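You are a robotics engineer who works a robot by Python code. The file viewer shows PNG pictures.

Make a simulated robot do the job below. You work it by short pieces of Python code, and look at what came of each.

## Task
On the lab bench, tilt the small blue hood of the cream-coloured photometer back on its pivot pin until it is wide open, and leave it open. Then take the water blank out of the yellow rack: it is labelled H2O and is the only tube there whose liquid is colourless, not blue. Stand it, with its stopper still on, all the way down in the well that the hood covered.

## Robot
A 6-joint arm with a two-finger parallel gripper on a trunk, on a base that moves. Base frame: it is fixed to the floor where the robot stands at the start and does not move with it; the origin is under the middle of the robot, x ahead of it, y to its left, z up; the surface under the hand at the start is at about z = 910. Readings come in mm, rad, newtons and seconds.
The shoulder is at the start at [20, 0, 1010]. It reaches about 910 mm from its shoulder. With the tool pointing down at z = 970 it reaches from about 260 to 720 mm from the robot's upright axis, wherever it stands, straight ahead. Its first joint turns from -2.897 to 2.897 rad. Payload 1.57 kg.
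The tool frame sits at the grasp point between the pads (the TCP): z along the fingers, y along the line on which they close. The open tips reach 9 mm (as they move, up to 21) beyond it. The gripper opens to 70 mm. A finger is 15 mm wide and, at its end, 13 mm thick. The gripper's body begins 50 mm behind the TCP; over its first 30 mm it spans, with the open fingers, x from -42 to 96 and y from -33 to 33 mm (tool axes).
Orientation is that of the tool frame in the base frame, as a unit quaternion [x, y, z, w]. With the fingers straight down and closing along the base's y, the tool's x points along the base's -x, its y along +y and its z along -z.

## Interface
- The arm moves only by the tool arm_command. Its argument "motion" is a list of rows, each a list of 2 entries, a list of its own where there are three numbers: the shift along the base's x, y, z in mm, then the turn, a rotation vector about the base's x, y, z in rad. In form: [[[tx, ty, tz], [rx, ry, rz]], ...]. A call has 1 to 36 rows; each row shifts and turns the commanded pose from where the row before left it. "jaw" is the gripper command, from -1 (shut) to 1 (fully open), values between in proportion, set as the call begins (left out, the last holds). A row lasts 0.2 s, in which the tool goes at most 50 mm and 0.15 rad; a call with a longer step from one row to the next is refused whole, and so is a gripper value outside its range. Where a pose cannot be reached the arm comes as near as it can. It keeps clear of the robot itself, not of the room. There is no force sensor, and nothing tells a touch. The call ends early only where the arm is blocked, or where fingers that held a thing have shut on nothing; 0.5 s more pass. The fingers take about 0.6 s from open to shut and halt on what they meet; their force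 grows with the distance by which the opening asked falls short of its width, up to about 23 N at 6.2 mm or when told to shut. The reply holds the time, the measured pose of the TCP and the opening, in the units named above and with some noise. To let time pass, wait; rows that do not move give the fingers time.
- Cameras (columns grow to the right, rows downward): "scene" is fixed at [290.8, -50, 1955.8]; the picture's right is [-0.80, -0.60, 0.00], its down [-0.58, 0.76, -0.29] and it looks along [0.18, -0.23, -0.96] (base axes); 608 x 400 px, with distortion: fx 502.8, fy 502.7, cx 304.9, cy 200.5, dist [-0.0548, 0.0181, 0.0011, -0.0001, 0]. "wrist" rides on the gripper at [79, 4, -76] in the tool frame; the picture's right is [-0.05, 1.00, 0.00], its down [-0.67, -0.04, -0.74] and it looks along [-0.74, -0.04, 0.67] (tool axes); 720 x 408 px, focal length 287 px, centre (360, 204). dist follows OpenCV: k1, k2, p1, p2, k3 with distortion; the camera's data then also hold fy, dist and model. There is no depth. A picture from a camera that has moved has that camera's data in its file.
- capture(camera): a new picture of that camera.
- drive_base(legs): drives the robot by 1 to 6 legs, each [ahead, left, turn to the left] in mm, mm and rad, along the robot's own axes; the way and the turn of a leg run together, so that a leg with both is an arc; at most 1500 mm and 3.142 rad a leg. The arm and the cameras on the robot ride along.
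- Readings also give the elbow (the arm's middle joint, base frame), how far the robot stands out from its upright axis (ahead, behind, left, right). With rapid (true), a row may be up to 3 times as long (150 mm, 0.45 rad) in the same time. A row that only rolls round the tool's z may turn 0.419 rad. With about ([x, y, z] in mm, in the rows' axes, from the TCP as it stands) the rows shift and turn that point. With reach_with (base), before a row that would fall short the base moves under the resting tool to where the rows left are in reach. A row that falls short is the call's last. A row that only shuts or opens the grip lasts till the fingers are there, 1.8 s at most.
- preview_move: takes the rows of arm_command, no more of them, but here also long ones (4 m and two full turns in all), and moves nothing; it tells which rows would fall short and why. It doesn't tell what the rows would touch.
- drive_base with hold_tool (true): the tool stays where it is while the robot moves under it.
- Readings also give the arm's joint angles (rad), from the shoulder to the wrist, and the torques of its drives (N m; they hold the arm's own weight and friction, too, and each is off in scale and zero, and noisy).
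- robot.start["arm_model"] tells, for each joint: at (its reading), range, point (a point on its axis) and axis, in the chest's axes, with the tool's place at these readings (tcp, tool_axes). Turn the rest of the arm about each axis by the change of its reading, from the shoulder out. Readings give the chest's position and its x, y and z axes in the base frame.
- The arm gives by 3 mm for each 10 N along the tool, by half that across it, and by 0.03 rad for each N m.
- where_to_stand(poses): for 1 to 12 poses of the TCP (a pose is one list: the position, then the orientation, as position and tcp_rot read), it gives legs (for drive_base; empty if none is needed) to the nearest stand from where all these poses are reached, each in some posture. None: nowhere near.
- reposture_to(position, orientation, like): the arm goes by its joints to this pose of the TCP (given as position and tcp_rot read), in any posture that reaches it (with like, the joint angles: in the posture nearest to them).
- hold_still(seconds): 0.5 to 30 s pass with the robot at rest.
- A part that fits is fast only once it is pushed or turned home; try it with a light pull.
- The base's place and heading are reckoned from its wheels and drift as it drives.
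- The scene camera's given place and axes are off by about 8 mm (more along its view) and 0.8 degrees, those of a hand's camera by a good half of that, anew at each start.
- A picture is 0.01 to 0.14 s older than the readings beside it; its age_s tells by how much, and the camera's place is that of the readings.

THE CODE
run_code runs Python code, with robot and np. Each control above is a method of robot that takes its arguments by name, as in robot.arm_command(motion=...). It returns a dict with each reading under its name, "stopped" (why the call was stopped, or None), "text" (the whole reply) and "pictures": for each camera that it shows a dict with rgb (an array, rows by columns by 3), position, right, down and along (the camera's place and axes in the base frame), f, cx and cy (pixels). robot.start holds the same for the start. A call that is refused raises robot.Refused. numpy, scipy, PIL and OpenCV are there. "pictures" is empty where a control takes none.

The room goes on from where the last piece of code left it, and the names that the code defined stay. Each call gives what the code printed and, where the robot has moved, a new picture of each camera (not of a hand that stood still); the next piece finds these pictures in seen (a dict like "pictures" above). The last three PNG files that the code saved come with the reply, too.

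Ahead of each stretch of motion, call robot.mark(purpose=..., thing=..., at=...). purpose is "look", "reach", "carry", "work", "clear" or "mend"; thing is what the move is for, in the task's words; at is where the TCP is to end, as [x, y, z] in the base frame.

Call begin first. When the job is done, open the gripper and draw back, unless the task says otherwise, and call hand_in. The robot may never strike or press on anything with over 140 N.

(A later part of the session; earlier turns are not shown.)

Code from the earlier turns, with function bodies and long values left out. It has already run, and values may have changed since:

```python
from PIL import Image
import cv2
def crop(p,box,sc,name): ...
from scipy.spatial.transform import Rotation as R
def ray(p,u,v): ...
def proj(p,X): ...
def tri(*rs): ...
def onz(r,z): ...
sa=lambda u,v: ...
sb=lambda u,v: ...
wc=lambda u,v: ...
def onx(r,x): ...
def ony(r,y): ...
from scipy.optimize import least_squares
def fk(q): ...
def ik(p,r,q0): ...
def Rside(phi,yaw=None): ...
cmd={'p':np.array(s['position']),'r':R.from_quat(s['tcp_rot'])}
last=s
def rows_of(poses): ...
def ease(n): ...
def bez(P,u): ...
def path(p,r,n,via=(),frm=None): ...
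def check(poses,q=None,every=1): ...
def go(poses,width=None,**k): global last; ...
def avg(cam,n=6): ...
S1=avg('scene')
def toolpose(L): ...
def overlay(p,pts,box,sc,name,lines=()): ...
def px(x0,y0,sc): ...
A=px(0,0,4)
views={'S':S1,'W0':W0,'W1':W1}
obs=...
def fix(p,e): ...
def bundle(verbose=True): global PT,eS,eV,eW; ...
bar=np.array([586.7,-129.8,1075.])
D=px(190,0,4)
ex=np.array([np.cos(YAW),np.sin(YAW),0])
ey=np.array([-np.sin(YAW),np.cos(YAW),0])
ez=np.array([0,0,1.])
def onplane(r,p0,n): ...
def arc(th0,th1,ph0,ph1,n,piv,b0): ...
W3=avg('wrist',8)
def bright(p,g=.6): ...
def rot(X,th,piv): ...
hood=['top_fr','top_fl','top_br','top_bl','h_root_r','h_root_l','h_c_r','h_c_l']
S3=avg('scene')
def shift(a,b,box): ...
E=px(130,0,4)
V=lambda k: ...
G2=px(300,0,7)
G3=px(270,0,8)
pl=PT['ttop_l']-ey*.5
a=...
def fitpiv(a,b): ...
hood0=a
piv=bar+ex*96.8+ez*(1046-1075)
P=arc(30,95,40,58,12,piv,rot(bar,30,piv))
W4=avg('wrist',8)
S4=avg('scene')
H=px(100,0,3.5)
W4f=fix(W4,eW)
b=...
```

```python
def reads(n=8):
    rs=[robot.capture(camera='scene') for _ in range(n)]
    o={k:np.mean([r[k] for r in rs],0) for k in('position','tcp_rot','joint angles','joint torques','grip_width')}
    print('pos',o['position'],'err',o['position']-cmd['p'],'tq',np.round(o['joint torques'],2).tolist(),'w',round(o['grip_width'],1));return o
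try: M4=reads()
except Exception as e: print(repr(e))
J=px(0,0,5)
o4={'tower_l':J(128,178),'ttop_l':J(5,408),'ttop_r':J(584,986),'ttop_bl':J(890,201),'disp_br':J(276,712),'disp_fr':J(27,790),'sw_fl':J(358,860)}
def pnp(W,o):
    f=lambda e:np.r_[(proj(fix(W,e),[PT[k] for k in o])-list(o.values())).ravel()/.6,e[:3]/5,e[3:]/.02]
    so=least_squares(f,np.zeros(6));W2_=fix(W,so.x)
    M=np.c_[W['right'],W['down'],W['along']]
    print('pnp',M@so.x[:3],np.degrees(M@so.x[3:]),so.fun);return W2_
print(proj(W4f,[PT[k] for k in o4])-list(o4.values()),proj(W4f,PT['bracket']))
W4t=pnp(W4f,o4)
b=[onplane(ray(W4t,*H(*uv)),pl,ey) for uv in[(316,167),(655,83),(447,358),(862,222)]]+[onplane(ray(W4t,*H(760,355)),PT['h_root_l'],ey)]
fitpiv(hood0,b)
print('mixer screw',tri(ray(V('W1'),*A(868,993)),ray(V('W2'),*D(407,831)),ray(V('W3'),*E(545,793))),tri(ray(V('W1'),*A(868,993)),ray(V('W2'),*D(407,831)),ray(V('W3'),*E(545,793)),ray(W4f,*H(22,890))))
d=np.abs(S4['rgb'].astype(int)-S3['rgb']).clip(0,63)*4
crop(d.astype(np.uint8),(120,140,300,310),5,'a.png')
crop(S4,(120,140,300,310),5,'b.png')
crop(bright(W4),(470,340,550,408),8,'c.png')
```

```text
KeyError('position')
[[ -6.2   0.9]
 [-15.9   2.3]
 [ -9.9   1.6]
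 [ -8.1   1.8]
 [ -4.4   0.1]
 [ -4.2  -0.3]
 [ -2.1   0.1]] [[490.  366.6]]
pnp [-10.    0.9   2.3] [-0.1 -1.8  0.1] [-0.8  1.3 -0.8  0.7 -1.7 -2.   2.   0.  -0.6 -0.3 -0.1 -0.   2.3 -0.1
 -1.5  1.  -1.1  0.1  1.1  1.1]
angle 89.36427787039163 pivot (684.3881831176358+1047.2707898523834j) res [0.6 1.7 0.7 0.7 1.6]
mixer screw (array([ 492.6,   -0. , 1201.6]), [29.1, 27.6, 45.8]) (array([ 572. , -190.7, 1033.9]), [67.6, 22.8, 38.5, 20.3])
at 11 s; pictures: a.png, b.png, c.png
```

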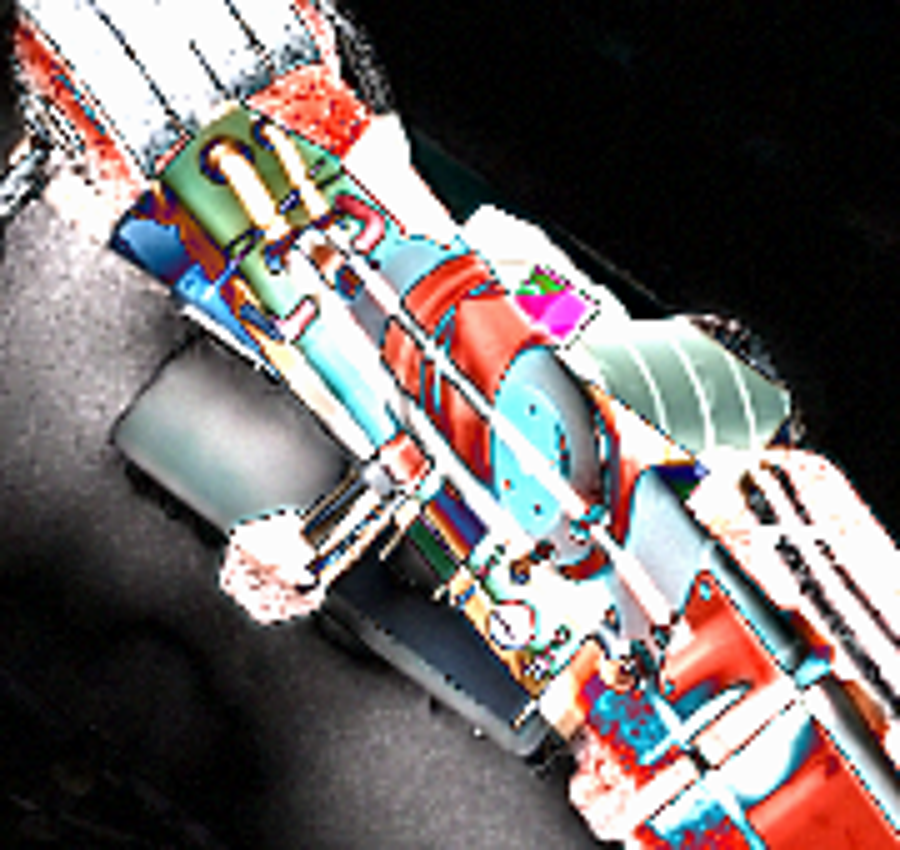

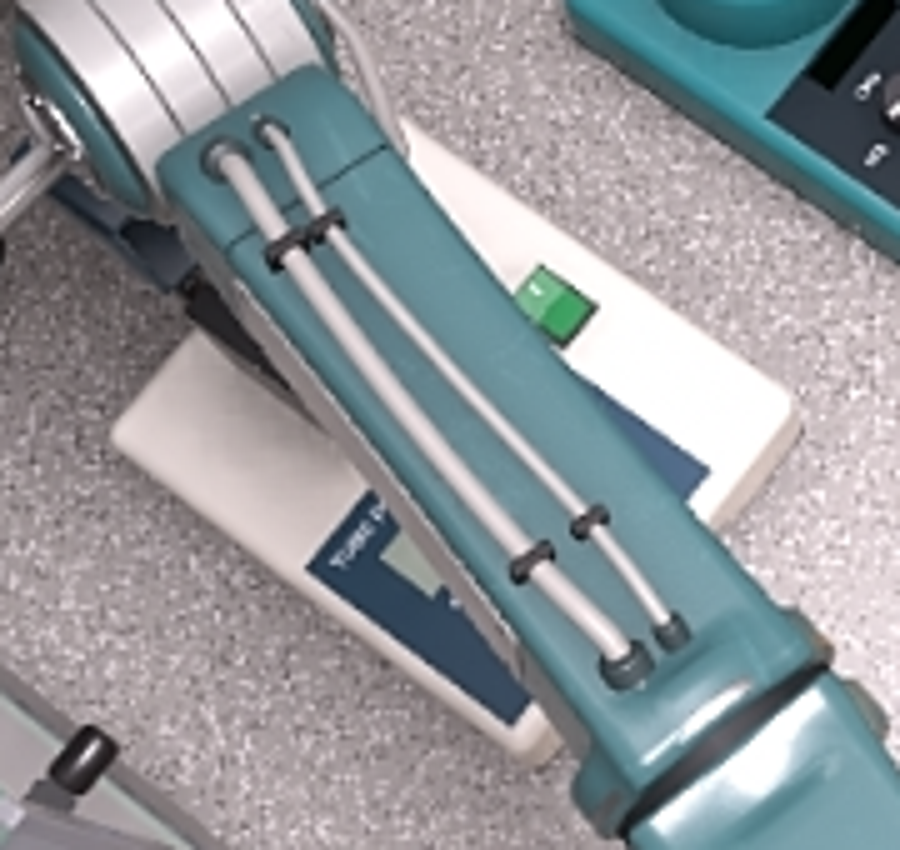

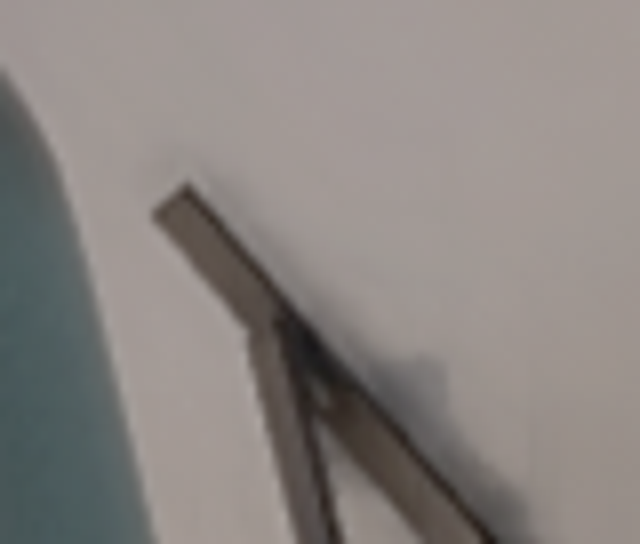

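```python
piv=bar+ex*98.3+ez*(1047-1075)
r5=Rside(58);p5=rot(bar,89.5,piv)-r5.apply([0,0,9.5])
robot.mark(purpose='mend',thing='blue hood of the photometer',at=p5.tolist())
go(path(p5,r5,4))
W5=avg('wrist',8);L5=last;S5=avg('scene')
W5f=fix(W5,eW)
overlay(bright(W5f),[rot(v,90,piv) if k in hood else v for k,v in PT.items()],(0,0,400,260),3.5,'a.png')
Image.fromarray(np.hstack([np.array(Image.fromarray(x['rgb']).crop((220,190,244,214)).resize((480,480),Image.BICUBIC)) for x in(S1,S4,S5)])).save('b.png')
```

```text
t: 12.4
position: [706.7, -126.3, 1153.3]
tcp_rot: [0.67, 0.689, 0.197, 0.192]
grip_width: 7.7
joint angles: [0.22, 0.611, 0.0, 0.976, 0.154, 1.014, 1.279]
joint torques: [-0.62, -27.14, 0.46, -10.71, 0.31, -1.23, 0.02]
elbow: [253.7, -51.6, 1286.2]
joints allow a turn about the tool's z of: [1.745, -4.189]
robot x, y, heading: [-3.6, 1.7, -0.003]
stands out: [731.0, 324.0, 300.0, 285.0]
chest position: [1.5, 0.1, 1009.7]
chest axes: [[1.0, 0.0, -0.0018], [0.0, 1.0, -0.0003], [0.0018, 0.0003, 1.0]]
err [-0.4 -0.1 -0.3] [-0.   0.1 -0.1]
at 12 s; pictures: scene, wrist, a.png, b.png
```

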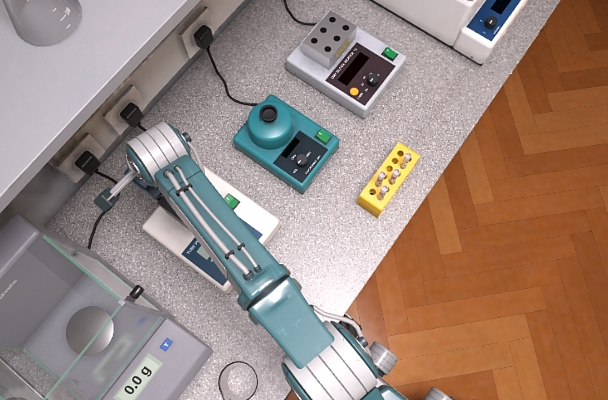

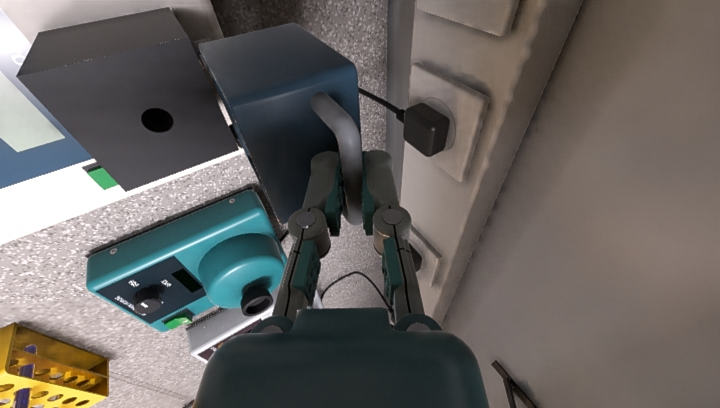

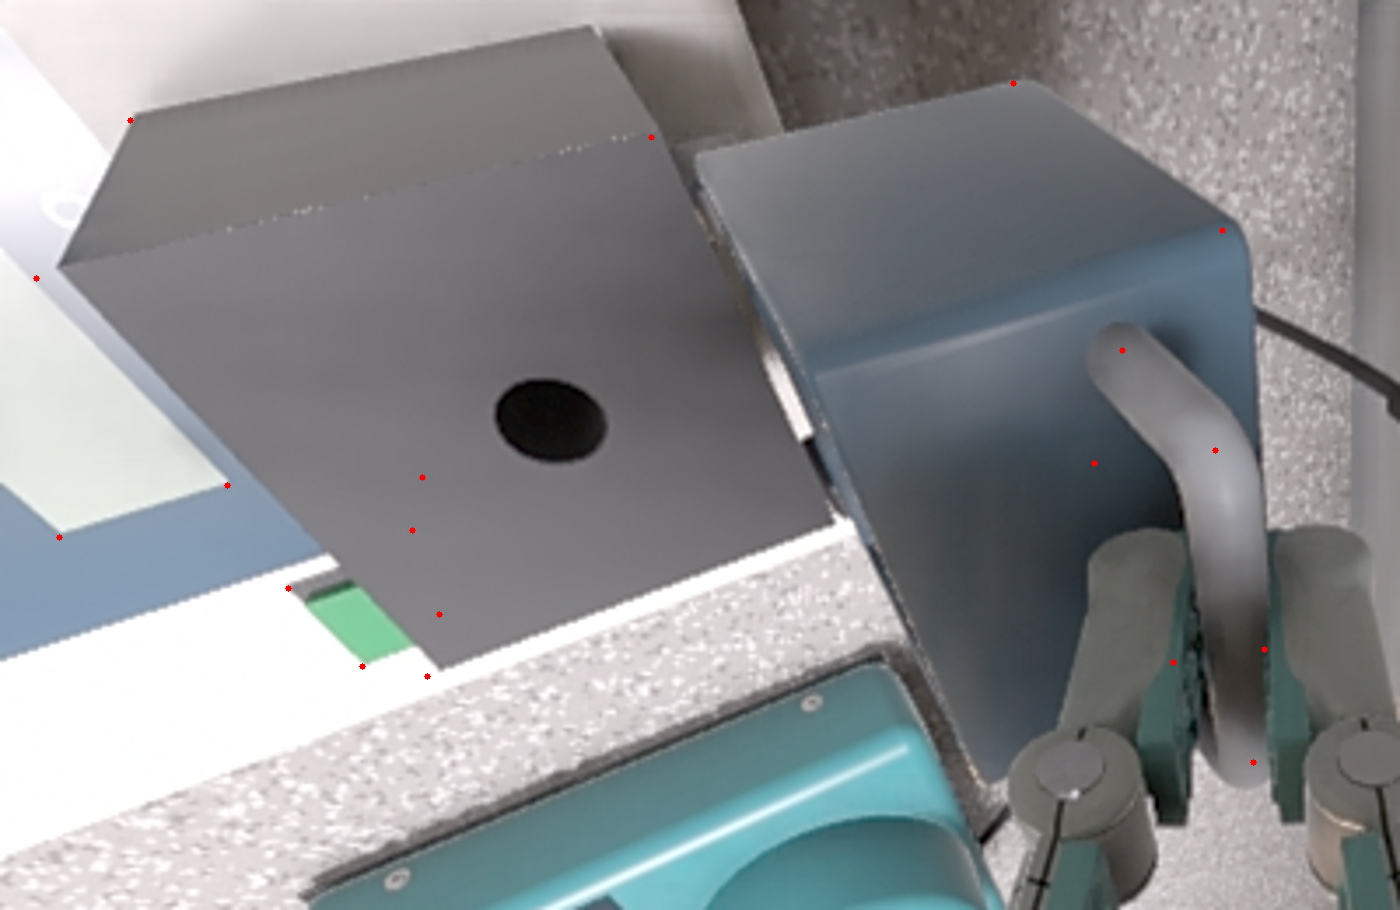

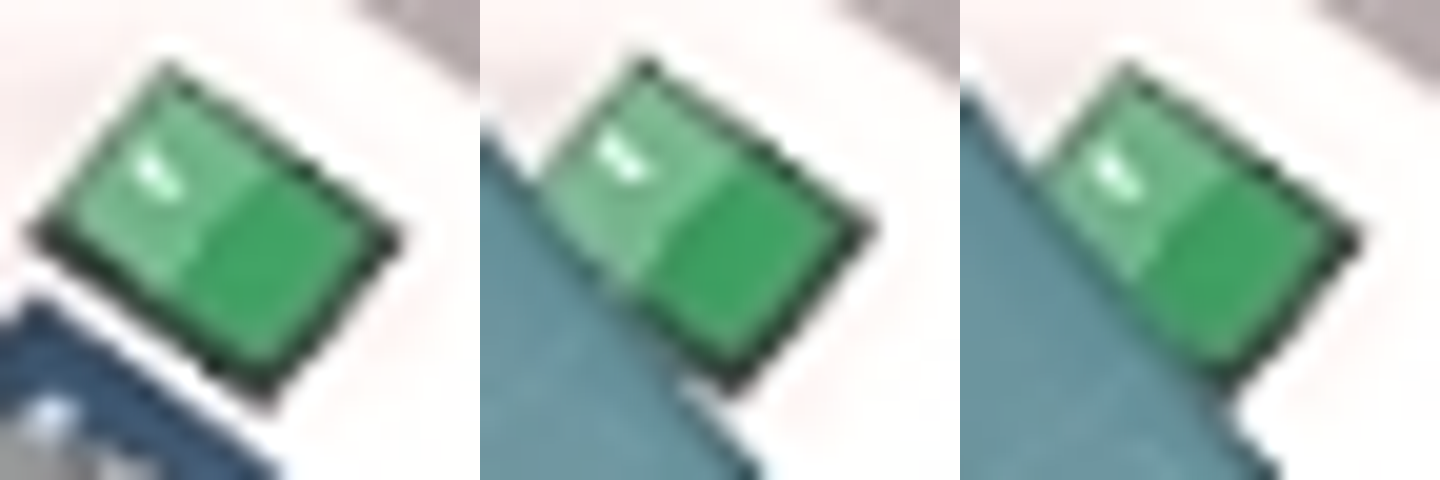

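```python
K=px(0,0,3.5)
views['W5']=W5
for n,uv in {'tower_l':(134,114),'ttop_l':(57,267),'ttop_r':(441,672),'ttop_bl':(660,133),'disp_br':(230,483),'disp_fr':(61,534),'sw_fl':(288,585)}.items():obs[n]['W5']=K(*uv)
bundle(False);print({k:(v[:3],np.degrees(v[3:])) for k,v in eV.items()})
print([(k,PT[k]) for k in('ttop_l','ttop_r','ttop_bl','tower_l','tower_r')])
b=[onplane(ray(V('W5'),*K(*uv)),pl,ey) for uv in[(697,154),(1030,80),(803,351),(1226,223)]]+[onplane(ray(V('W5'),*K(1120,353)),PT['h_root_l'],ey)]
fitpiv(hood0,b)
def wellfit(W,uv,z,thr=None,rad=26):
    g=cv2.cvtColor(W['rgb'],cv2.COLOR_RGB2GRAY).astype(np.float32)
    x0,y0=int(uv[0])-rad,max(0,int(uv[1])-rad)
    c=cv2.resize(g[y0:y0+2*rad,x0:x0+2*rad],None,fx=6,fy=6,interpolation=cv2.INTER_CUBIC)
    thr=thr or (np.percentile(c,5)+np.percentile(c,65))/2
    ct=max(cv2.findContours((c<thr).astype(np.uint8),cv2.RETR_EXTERNAL,cv2.CHAIN_APPROX_NONE)[0],key=cv2.contourArea)[::5,0]
    X=np.array([onz(ray(W,x0+(u+.5)/6-.5,y0+(v+.5)/6-.5),z)[:2] for u,v in ct])
    so=least_squares(lambda x:np.linalg.norm(X-x[:2],axis=1)-x[2],np.r_[X.mean(0),8]);print('well',so.x,so.fun.std());return so.x
zt=np.mean([PT[k][2] for k in('ttop_l','ttop_r','ttop_bl')])
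wellfit(V('W5'),K(551,421),zt)
crop(bright(W5,.8),(0,312,125,408),9,'a.png')
crop(S5,(340,130,440,230),9,'b.png')
```

```text
cost 22.07197097995735 236 S [-0.1  6.5 10. ] [ 0.2 -0.3 -0.9] W [ 3.3 -2.7 -0.1] [-0.2  0.  -0.1] max 1.7894369586989949
{'W0': (array([-0.2,  0.1, -0.1]), array([-0., -0.,  0.])), 'W1': (array([-0.2, -0.3,  0. ]), array([ 0. , -0.1, -0. ])), 'W2': (array([-0.3, -0.6, -0. ]), array([ 0., -0.,  0.])), 'W3': (array([ 0.8,  0.4, -0.1]), array([-0.1,  0. , -0. ])), 'W5': (array([-0.2,  0.2,  0.1]), array([-0.,  0., -0.]))}
[('ttop_l', array([ 610.3,  -94.5, 1041.4])), ('ttop_r', array([ 612.4, -163.7, 1041.5])), ('ttop_bl', array([ 679.9,  -92.9, 1040.7])), ('tower_l', array([610.2, -94.9, 970.6])), ('tower_r', array([ 612.4, -164.1,  970. ]))]
angle 88.19834878803412 pivot (684.2244978792985+1045.8582669221519j) res [1.1 0.8 0.8 0.7 1.4]
well [ 648.  -128.1    7.2] 0.07435086540941795
at 12 s; pictures: a.png, b.png
```

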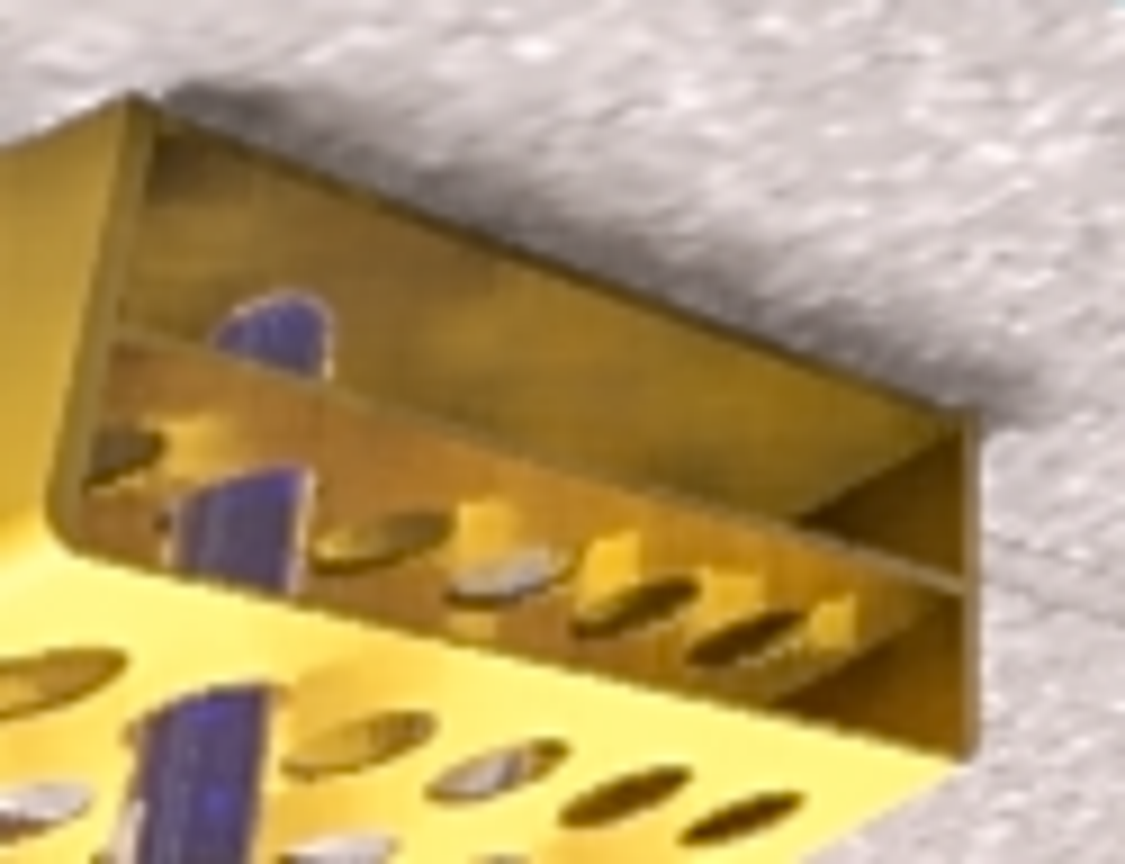

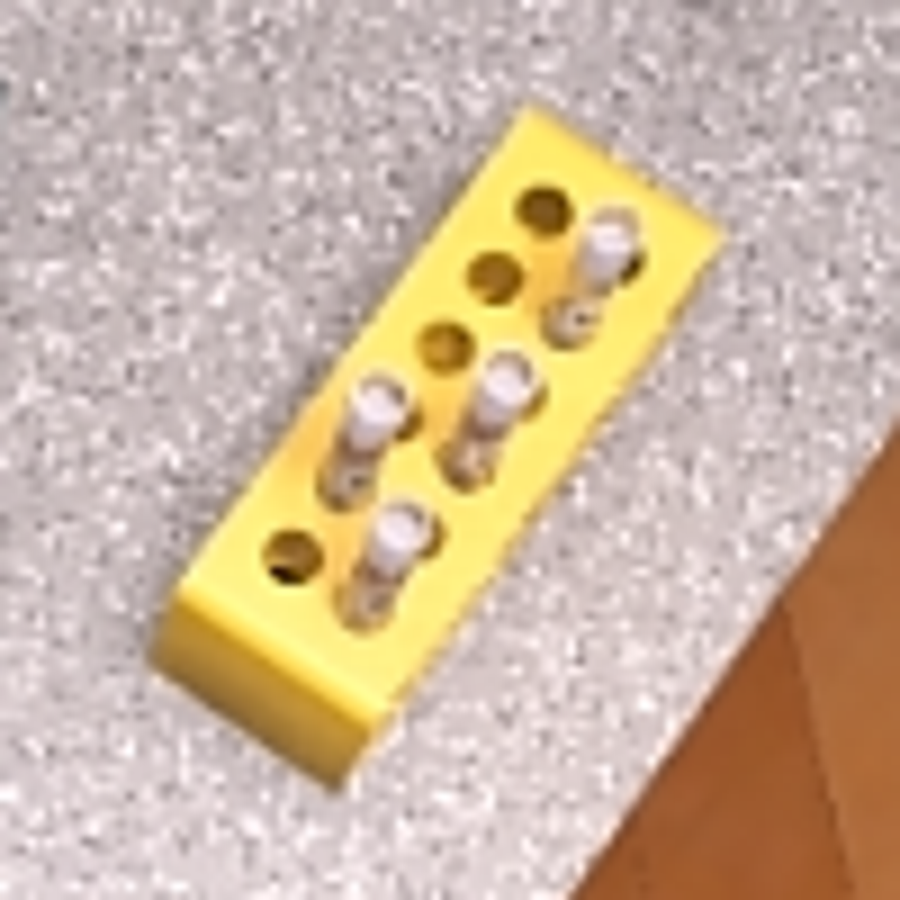

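```python
RB=px(340,130,9);R5=px(0,312,9)
obs.update({'hb3':{'S':RB(446,346),'W5':R5(497,769)},'hb4':{'S':RB(495,278),'W5':R5(626,793)},'hb5':{'S':RB(544,210),'W5':R5(741,817)},
 'rack_far_top':{'S':RB(530,100),'W5':R5(977,756)},'rack_near_bot':{'S':RB(143,662),'W5':R5(133,91)}})
bundle(False)
for k in('hb3','hb4','hb5','rack_far_top','rack_near_bot'):print(k,PT[k])
Sf=fix(S1,eS);zr=PT['hb4'][2]
holes=[onz(ray(Sf,*RB(*q)),zr) for q in[(365,603),(467,462),(568,322),(344,485)]];print(holes)
for z in(1010,1020,1030):print([onz(ray(Sf,*RB(*q)),z) for q in [(405,526),(509,380),(612,237),(380,402)]])
```

```text
cost 22.980382523786506 256 S [-0.9  8.  10.9] [ 0.3 -0.3 -0.6] W [ 3.3 -2.7 -0.2] [-0.2  0.  -0.1] max 1.8556121273491044
hb3 [ 381.4 -447.5  969.1]
hb4 [ 382.2 -468.4  969.1]
hb5 [ 382.8 -489.2  969.5]
rack_far_top [ 400.9 -510.3  968.4]
rack_near_bot [ 397.8 -360.7  911.2]
[array([ 360.1, -385.2,  969.1]), array([ 361.3, -427.2,  969.1]), array([ 362.4, -469.7,  969.1]), array([ 380.3, -405.3,  969.1])]
[array([ 360.4, -390.7, 1010. ]), array([ 361.9, -432.6, 1010. ]), array([ 363.1, -474.8, 1010. ]), array([ 381.4, -410.9, 1010. ])]
[array([ 359.7, -387. , 1020. ]), array([ 361.1, -428.5, 1020. ]), array([ 362.3, -470.2, 1020. ]), array([ 380.4, -407. , 1020. ])]
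[array([ 358.9, -383.3, 1030. ]), array([ 360.3, -424.3, 1030. ]), array([ 361.5, -465.6, 1030. ]), array([ 379.4, -403. , 1030. ])]
at 12 s; pictures: none, as the robot has not moved
```

```python
p6=cmd['p']-cmd['r'].apply([0,0,30])
robot.mark(purpose='clear',thing='blue hood of the photometer',at=p6.tolist())
go([(cmd['p'],cmd['r'])]*2+path(p6,cmd['r'],4),width=17)
W6=avg('wrist',6);L6=last
overlay(bright(fix(W6,eW)),[rot(v,88.5,piv) if k in hood else v for k,v in PT.items()],(0,0,400,260),3.5,'a.png')
def Rfront(phi,yaw=0):
    f=np.radians(phi);z=np.array([np.cos(f),0,-np.sin(f)]);y=np.array([0,1.,0])
    return R.from_rotvec([0,0,np.radians(yaw)])*R.from_matrix(np.c_[np.cross(y,z),y,z])
r7=Rfront(68,0);p7=np.array([335,-427,1070.])
P=path(p7,r7,17,via=[p6+[-70,-40,20],p7+[20,50,100]])
check(P,every=2);print(max(np.linalg.norm(x[1]) for x in rows_of(P)),max(np.linalg.norm(x[0]) for x in rows_of(P)))
```

```text
t: 14.3
position: [689.3, -127.1, 1179.0]
tcp_rot: [0.67, 0.69, 0.197, 0.191]
grip_width: 16.4
joint angles: [0.227, 0.559, 0.0, 0.99, 0.154, 1.056, 1.278]
joint torques: [-0.84, -23.46, 0.48, -10.07, 0.17, -0.73, -0.07]
elbow: [237.9, -51.7, 1295.4]
joints allow a turn about the tool's z of: [1.745, -4.189]
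robot x, y, heading: [-3.7, 1.7, -0.003]
stands out: [718.0, 324.0, 300.0, 285.0]
chest position: [1.2, 0.0, 1009.7]
chest axes: [[1.0, 0.0, -0.0015], [0.0, 1.0, -0.0002], [0.0015, 0.0002, 1.0]]
err [-1.9 -0.4 -0. ] [ 0.   0.2 -0. ]
[ 685.1 -130.3 1180.6] [13.4 32.   0.  56.7  9.2 60.8 70.2] wrist [ 584.5 -133.9 1343. ]
[ 659.8 -146.8 1184. ] [15.7 28.4 -0.  61.7 10.9 60.8 59.3] wrist [ 561.6 -152.2 1347.8]
[ 613.6 -179.9 1184.7] [20.6 22.7 -0.  70.  13.8 60.7 42.4] wrist [ 519.1 -187.1 1350.6]
[ 548.8 -229.4 1179.1] [28.4 16.6 -0.  79.1 17.3 61.3 20.2] wrist [ 458.9 -237.6 1347.6]
[ 476.3 -288.  1165.2] [38.5 12.7 -0.  86.3 20.3 62.8 -4.8] wrist [ 391.5 -296.1 1336.3]
[ 411.1 -344.4 1143.1] [ 48.4  12.    0.   90.4  21.9  63.9 -28.9] wrist [ 331.2 -351.  1316.5]
[ 365.3 -388.3 1115.7] [ 55.5  13.6   0.   92.3  22.3  63.2 -48.7] wrist [ 289.4 -392.5 1291. ]
[ 342.1 -415.1 1088.9] [ 59.1  15.9   0.   93.3  22.3  61.2 -62.6] wrist [ 269.  -416.9 1265.5]
[ 335. -427. 1070.] [ 60.3  17.6   0.   94.   22.2  59.1 -70.2] wrist [ 263.5 -427.  1247.2]
0.12087004626660462 47.6391449689784
at 14 s; pictures: scene, wrist, a.png
```

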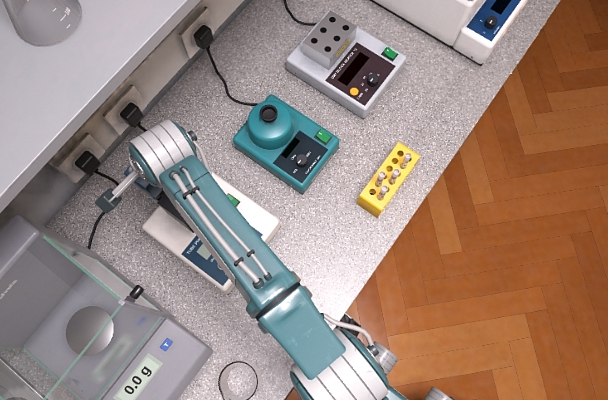

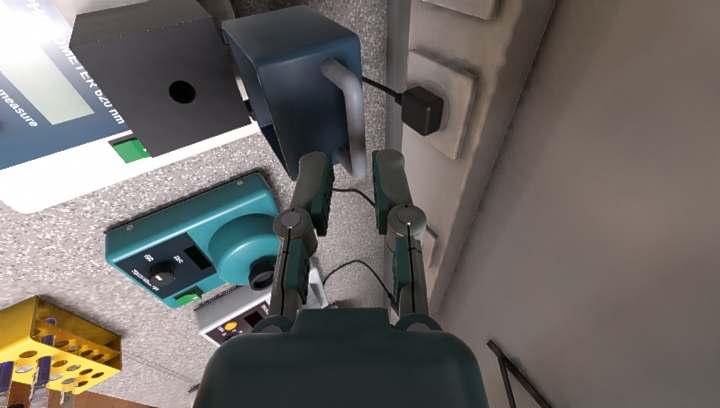

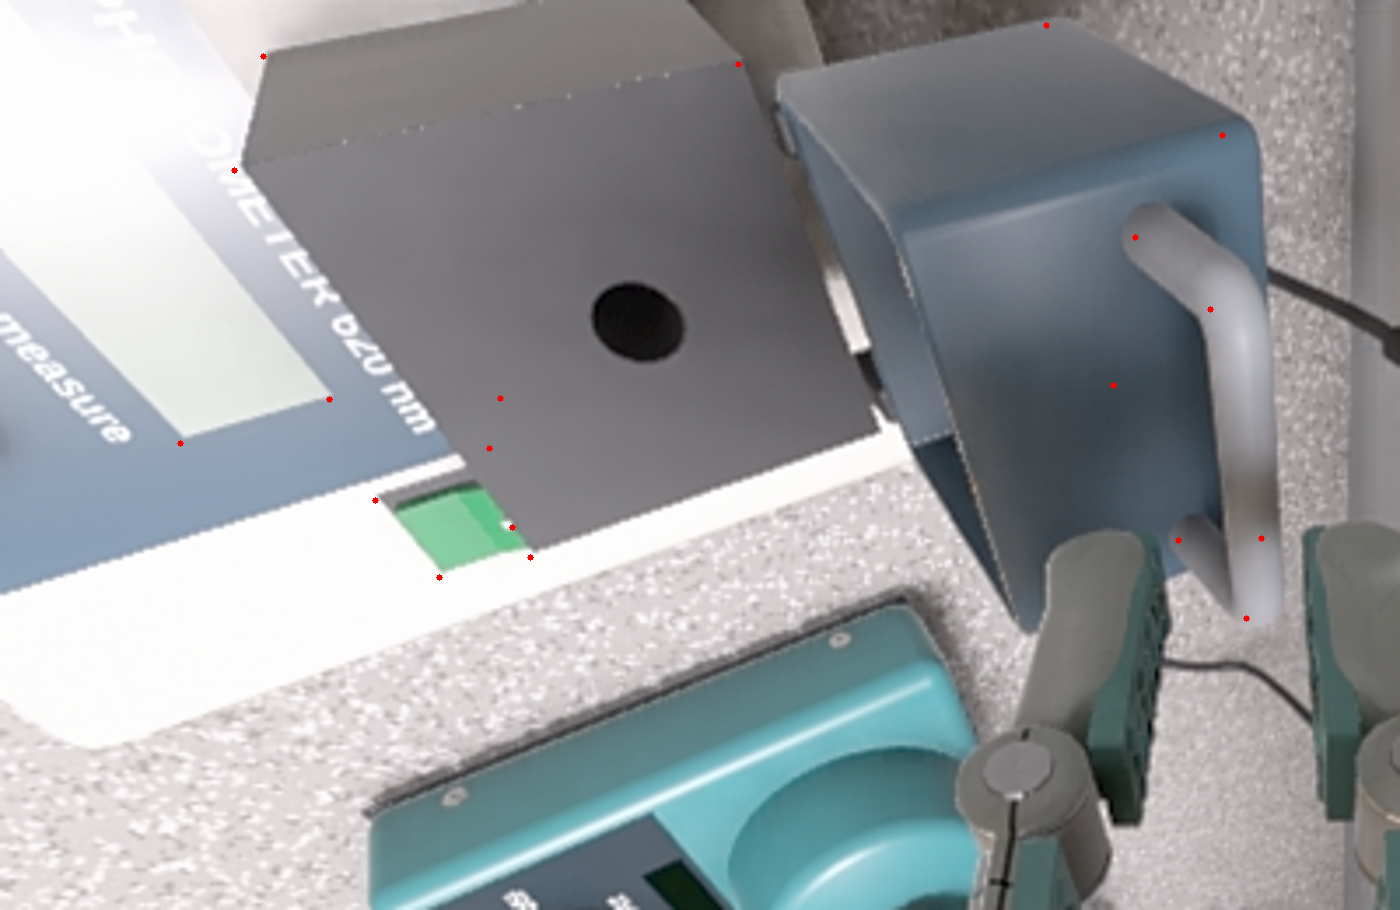

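```python
views['W6']=W6
for n,uv in {'tower_l':(267,53),'ttop_l':(242,164),'ttop_r':(535,551),'ttop_bl':(742,58),'disp_br':(331,397),'disp_fr':(181,439),'sw_fl':(375,496)}.items():obs[n]['W6']=K(*uv)
obs['well']={'W5':K(551,421),'W6':K(638,321.5)}
obs['ttop_br']={'W5':K(835,522),'W6':K(881,430)}
bundle(False)
b=[onplane(ray(V('W6'),*K(*uv)),pl,ey) for uv in[(779,75),(1063,17),(890,207),(1238,119)]]+[onplane(ray(V('W6'),*K(1152,232)),PT['h_root_l'],ey)]
fitpiv(hood0,b);print(PT['well'])
Image.fromarray(bright(W6,.8)['rgb'][290:408,0:130][::-1,::-1]).resize((1170,1062),Image.BICUBIC).save('a.png')
```

```text
cost 26.79555711823221 284 S [-1.3  8.2 10.7] [ 0.3 -0.2 -0.7] W [ 3.3 -2.7 -0.1] [-0.2  0.  -0.2] max 2.0005703318620744
angle 88.02817262801706 pivot (684.1224000337867+1045.4810420480217j) res [0.8 0.9 0.4 0.8 2.3]
[ 648.1 -128.1 1040.7]
at 14 s; pictures: a.png
```

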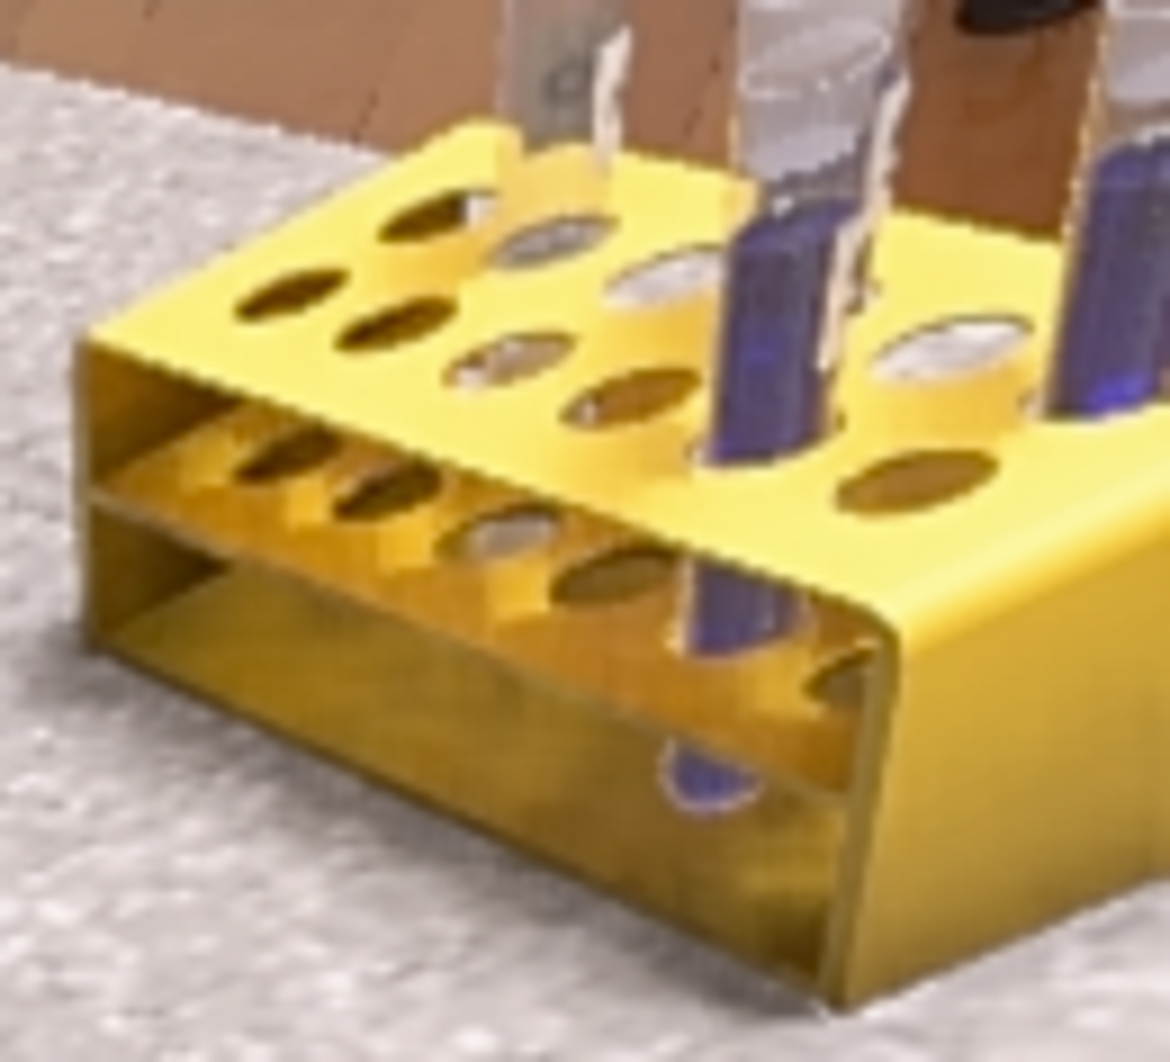

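```python
G=np.array([362.4,-469.7,1001.])
r7=Rfront(68,-18);p7=G-r7.apply([0,0,66])
P=path(p7,r7,19,via=[p6+[-70,-40,20],p7+[10,50,100]])
check(P,every=3);print(max(np.linalg.norm(x[1]) for x in rows_of(P)),max(np.linalg.norm(x[0]) for x in rows_of(P)))
robot.mark(purpose='reach',thing='water blank tube (H2O)',at=p7.tolist())
go(P,width=30)
W7=avg('wrist',8);L7=last
def up(p,box,sc,name):
    im=Image.fromarray(p['rgb']).crop(box);im.resize((int(im.width*sc),int(im.height*sc)),Image.BICUBIC).rotate(180).save(name)
up(W7,(230,0,650,240),3.4,'a.png');crop(W7,(270,0,430,200),6,'b.png')
```

```text
[ 685.9 -129.9 1180.4] [13.2 32.2  0.  56.4  8.9 61.  71.1] wrist [ 585.6 -132.8 1343. ]
[ 648.3 -156.6 1184.2] [16.6 27.1  0.  63.3 10.2 61.3 58.4] wrist [ 553.1 -159.1 1349.8]
[ 573.1 -218.4 1180.1] [25.2 19.2 -0.  75.2 12.9 61.1 35.8] wrist [ 485.1 -218.6 1349.7]
[ 476.3 -305.8 1161.4] [38.7 13.8  0.  85.1 16.1 61.4  6.4] wrist [ 396.  -301.2 1334.7]
[ 393.1 -389.  1128.3] [ 51.6  14.2   0.   89.4  17.8  60.3 -22. ] wrist [ 319.1 -377.7 1304.1]
[ 349.1 -441.9 1090. ] [ 58.5  17.7   0.   90.6  18.3  56.8 -41.8] wrist [ 279.2 -424.1 1266.9]
[ 338.9 -462.1 1062.2] [ 60.3  20.2  -0.   91.5  18.3  53.1 -51.4] wrist [ 270.9 -439.9 1239.4]
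0.08926866390772277 45.24157568521808
t: 19.1
position: [337.4, -462.7, 1062.3]
tcp_rot: [0.157, 0.969, -0.029, 0.187]
grip_width: 29.7
joint angles: [1.054, 0.346, 0.0, 1.6, 0.316, 0.934, -0.888]
joint torques: [-0.71, -19.73, 0.03, -8.84, 0.24, -0.43, -0.06]
elbow: [97.5, -137.1, 1339.8]
joints allow a turn about the tool's z of: [3.84, -2.094]
robot x, y, heading: [-3.7, 1.7, -0.003]
stands out: [360.0, 326.0, 298.0, 500.0]
chest position: [1.4, -0.9, 1008.3]
chest axes: [[1.0, 0.0, -0.0007], [0.0, 1.0, 0.0009], [0.0007, -0.0009, 1.0]]
err [-1.5 -0.6  0.1] [ 0.2  0.1 -0.4]
at 19 s; pictures: scene, wrist, a.png, b.png
```

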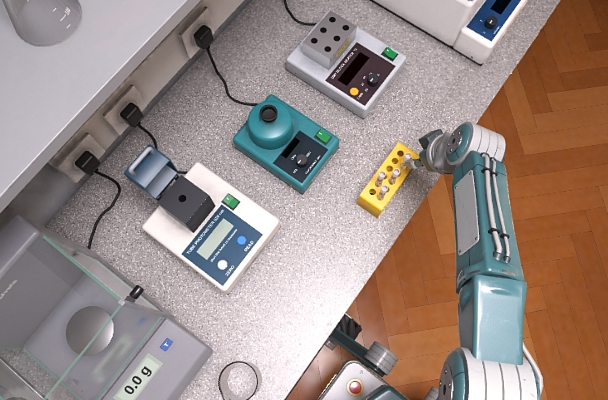

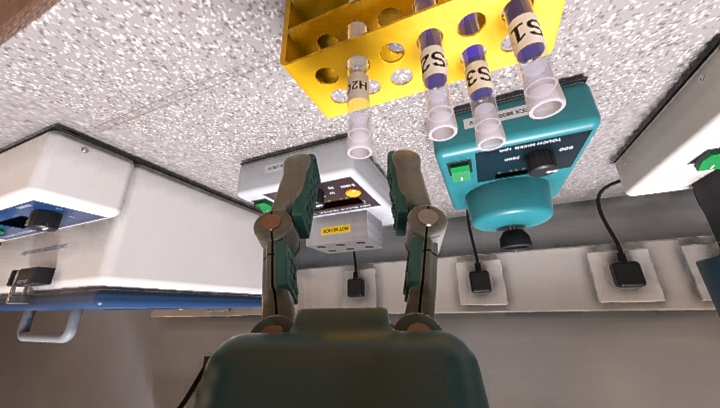

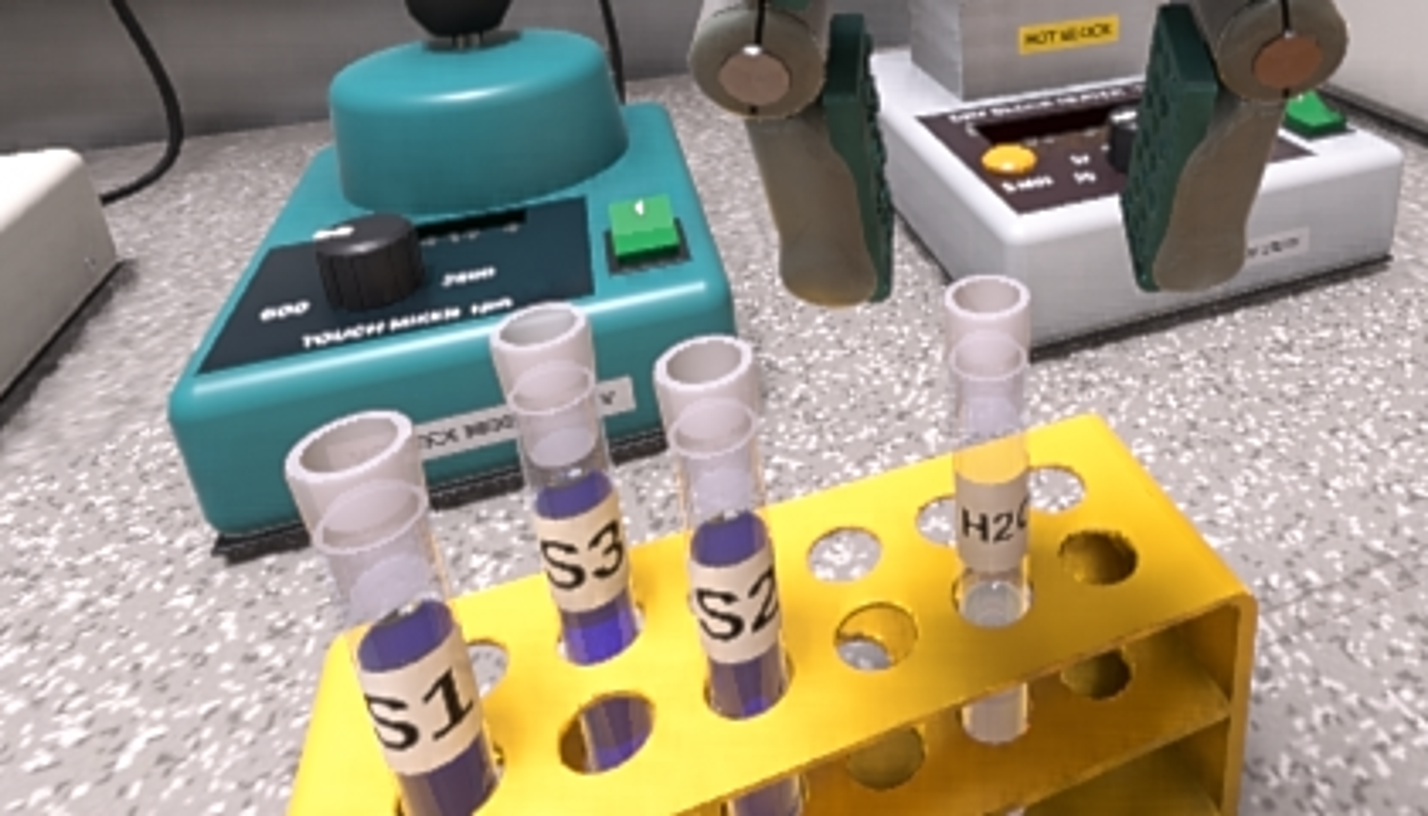

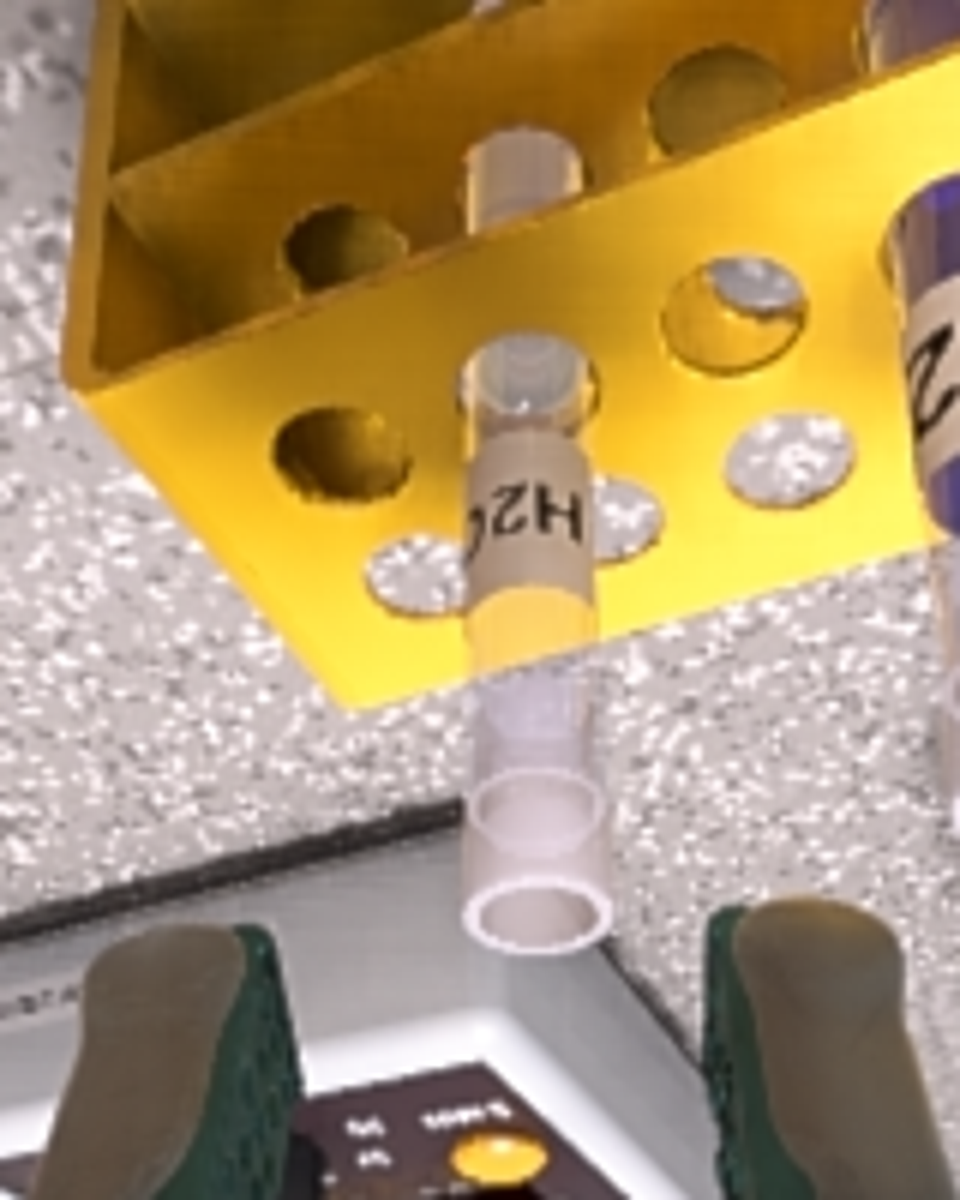

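```python
S7=avg('scene',8)
Q=px(270,0,6);views['W7']=W7
obs['hb3']['W7']=Q(790,461);obs['rack_far_top']['W7']=Q(343,714)
obs['h2o_top']={'W7':Q(538,914),'S':RB(612,237)}
U=lambda u,v:(650-u/3.4-.5,240-v/3.4-.5)
obs['s2_top']={'W7':U(704,363),'S':RB(509,380)};obs['s1_top']={'W7':U(350,443),'S':RB(405,526)};obs['s3_top']={'W7':U(539,326),'S':RB(380,402)}
obs['h2o_hole']={'W7':Q(528,392),'S':RB(568,322)}
bundle(False)
for k in('h2o_top','h2o_hole','s2_top','s1_top','s3_top','hb3','well'):print(k,PT[k])
w=V('W7');T=PT['h2o_top'];n=T-w['position'];n[2]=0;n/=np.linalg.norm(n)
for nm,l,r_ in[('top',(462,914),(614,914)),('glass top',(466,808),(608,808)),('label',(466,530),(595,530)),('low',(466,180),(583,180)),('hole',(661,316),(808,316))]:
    a,b=onplane(ray(w,*Q(*l)),T,n),onplane(ray(w,*Q(*r_)),T,n);print(nm,(a+b)/2,np.linalg.norm(a-b))
crop(S7,(115,135,235,245),8,'a.png')
crop(W7,(335,95,385,165),16,'b.png')
```

```text
cost 32.25746151990327 314 S [-0.6  1.4 12. ] [-0.1 -0.3 -0.9] W [ 3.3 -2.6 -0.2] [-0.1  0.  -0.3] max 2.066752057542753
h2o_top [ 363.5 -468.2 1027.5]
h2o_hole [ 363.6 -468.6  969.8]
s2_top [ 362.3 -426.6 1027.5]
s1_top [ 360.8 -385.3 1027.9]
s3_top [ 381.4 -405.3 1027.4]
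hb3 [ 382.4 -447.1  969.3]
well [ 648.  -128.  1040.7]
top [ 363.5 -468.3 1027.6] 12.967966123746479
glass top [ 363.5 -468.2 1017. ] 12.413634400184614
label [ 363.4 -468.3  986.7] 12.057650197041271
low [ 363.4 -468.3  941.9] 11.979615376588363
hole [ 370.7 -449.2  960.8] 14.480872278584307
at 19 s; pictures: a.png, b.png
```

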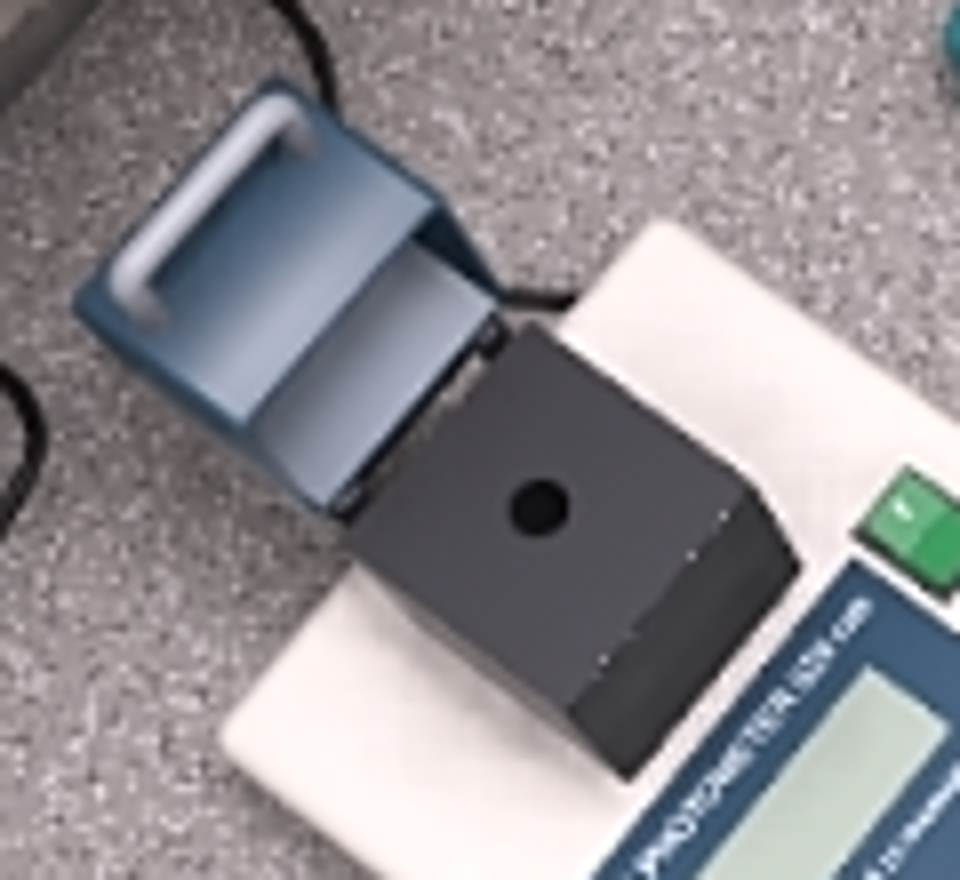

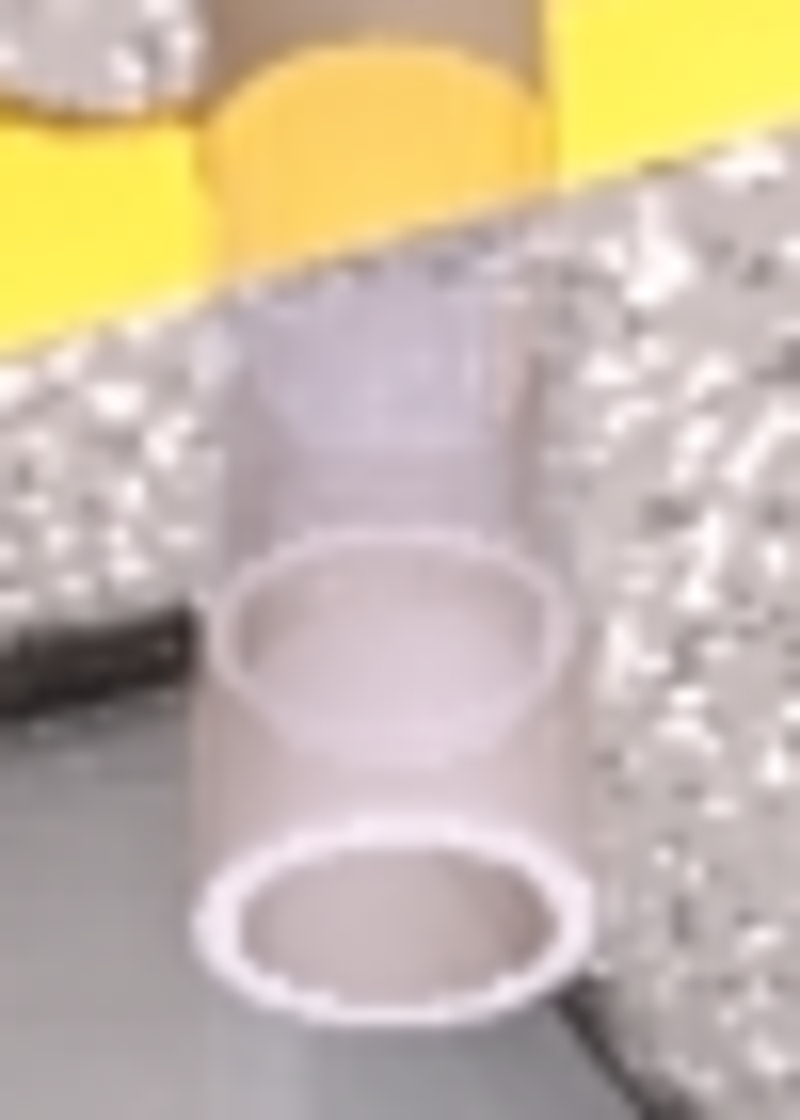

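```python
obs['well']['S']=px(115,135,8)(540,507)
OFF=np.array([-1.2,-.45,.2])
G=np.array([363.5,-468.3,996.8])
r8=Rfront(66,-18);p8=G-r8.apply([0,0,20.])-OFF
robot.mark(purpose='reach',thing='water blank tube (H2O)',at=p8.tolist())
go(path(p8,r8,6))
W8=avg('wrist',8);L8=last
w=fix(W8,eW)
overlay(w,[PT['h2o_top'],PT['h2o_hole'],G],(270,0,440,260),4.5,'a.png',lines=[[cmd['p']+OFF+r8.apply([x,0,z]) for x,z in[(7.5,-10),(7.5,20),(-7.5,20),(-7.5,-10)]]]);
```

```text
t: 20.7
position: [356.2, -463.7, 1015.1]
tcp_rot: [0.152, 0.967, -0.033, 0.203]
grip_width: 29.7
joint angles: [1.033, 0.408, 0.0, 1.651, 0.379, 0.799, -0.949]
joint torques: [-1.33, -20.39, 0.2, -9.32, 0.32, -0.46, -0.02]
elbow: [109.6, -150.7, 1326.2]
joints allow a turn about the tool's z of: [3.84, -1.92]
robot x, y, heading: [-3.7, 1.7, -0.003]
stands out: [379.0, 326.0, 298.0, 501.0]
chest position: [1.5, -1.0, 1008.3]
chest axes: [[1.0, 0.0, -0.0008], [0.0, 1.0, 0.001], [0.0008, -0.001, 1.0]]
err [-0.8  1.6  0.2] [-0.   0.3  0.1]
at 21 s; pictures: scene, wrist, a.png
```

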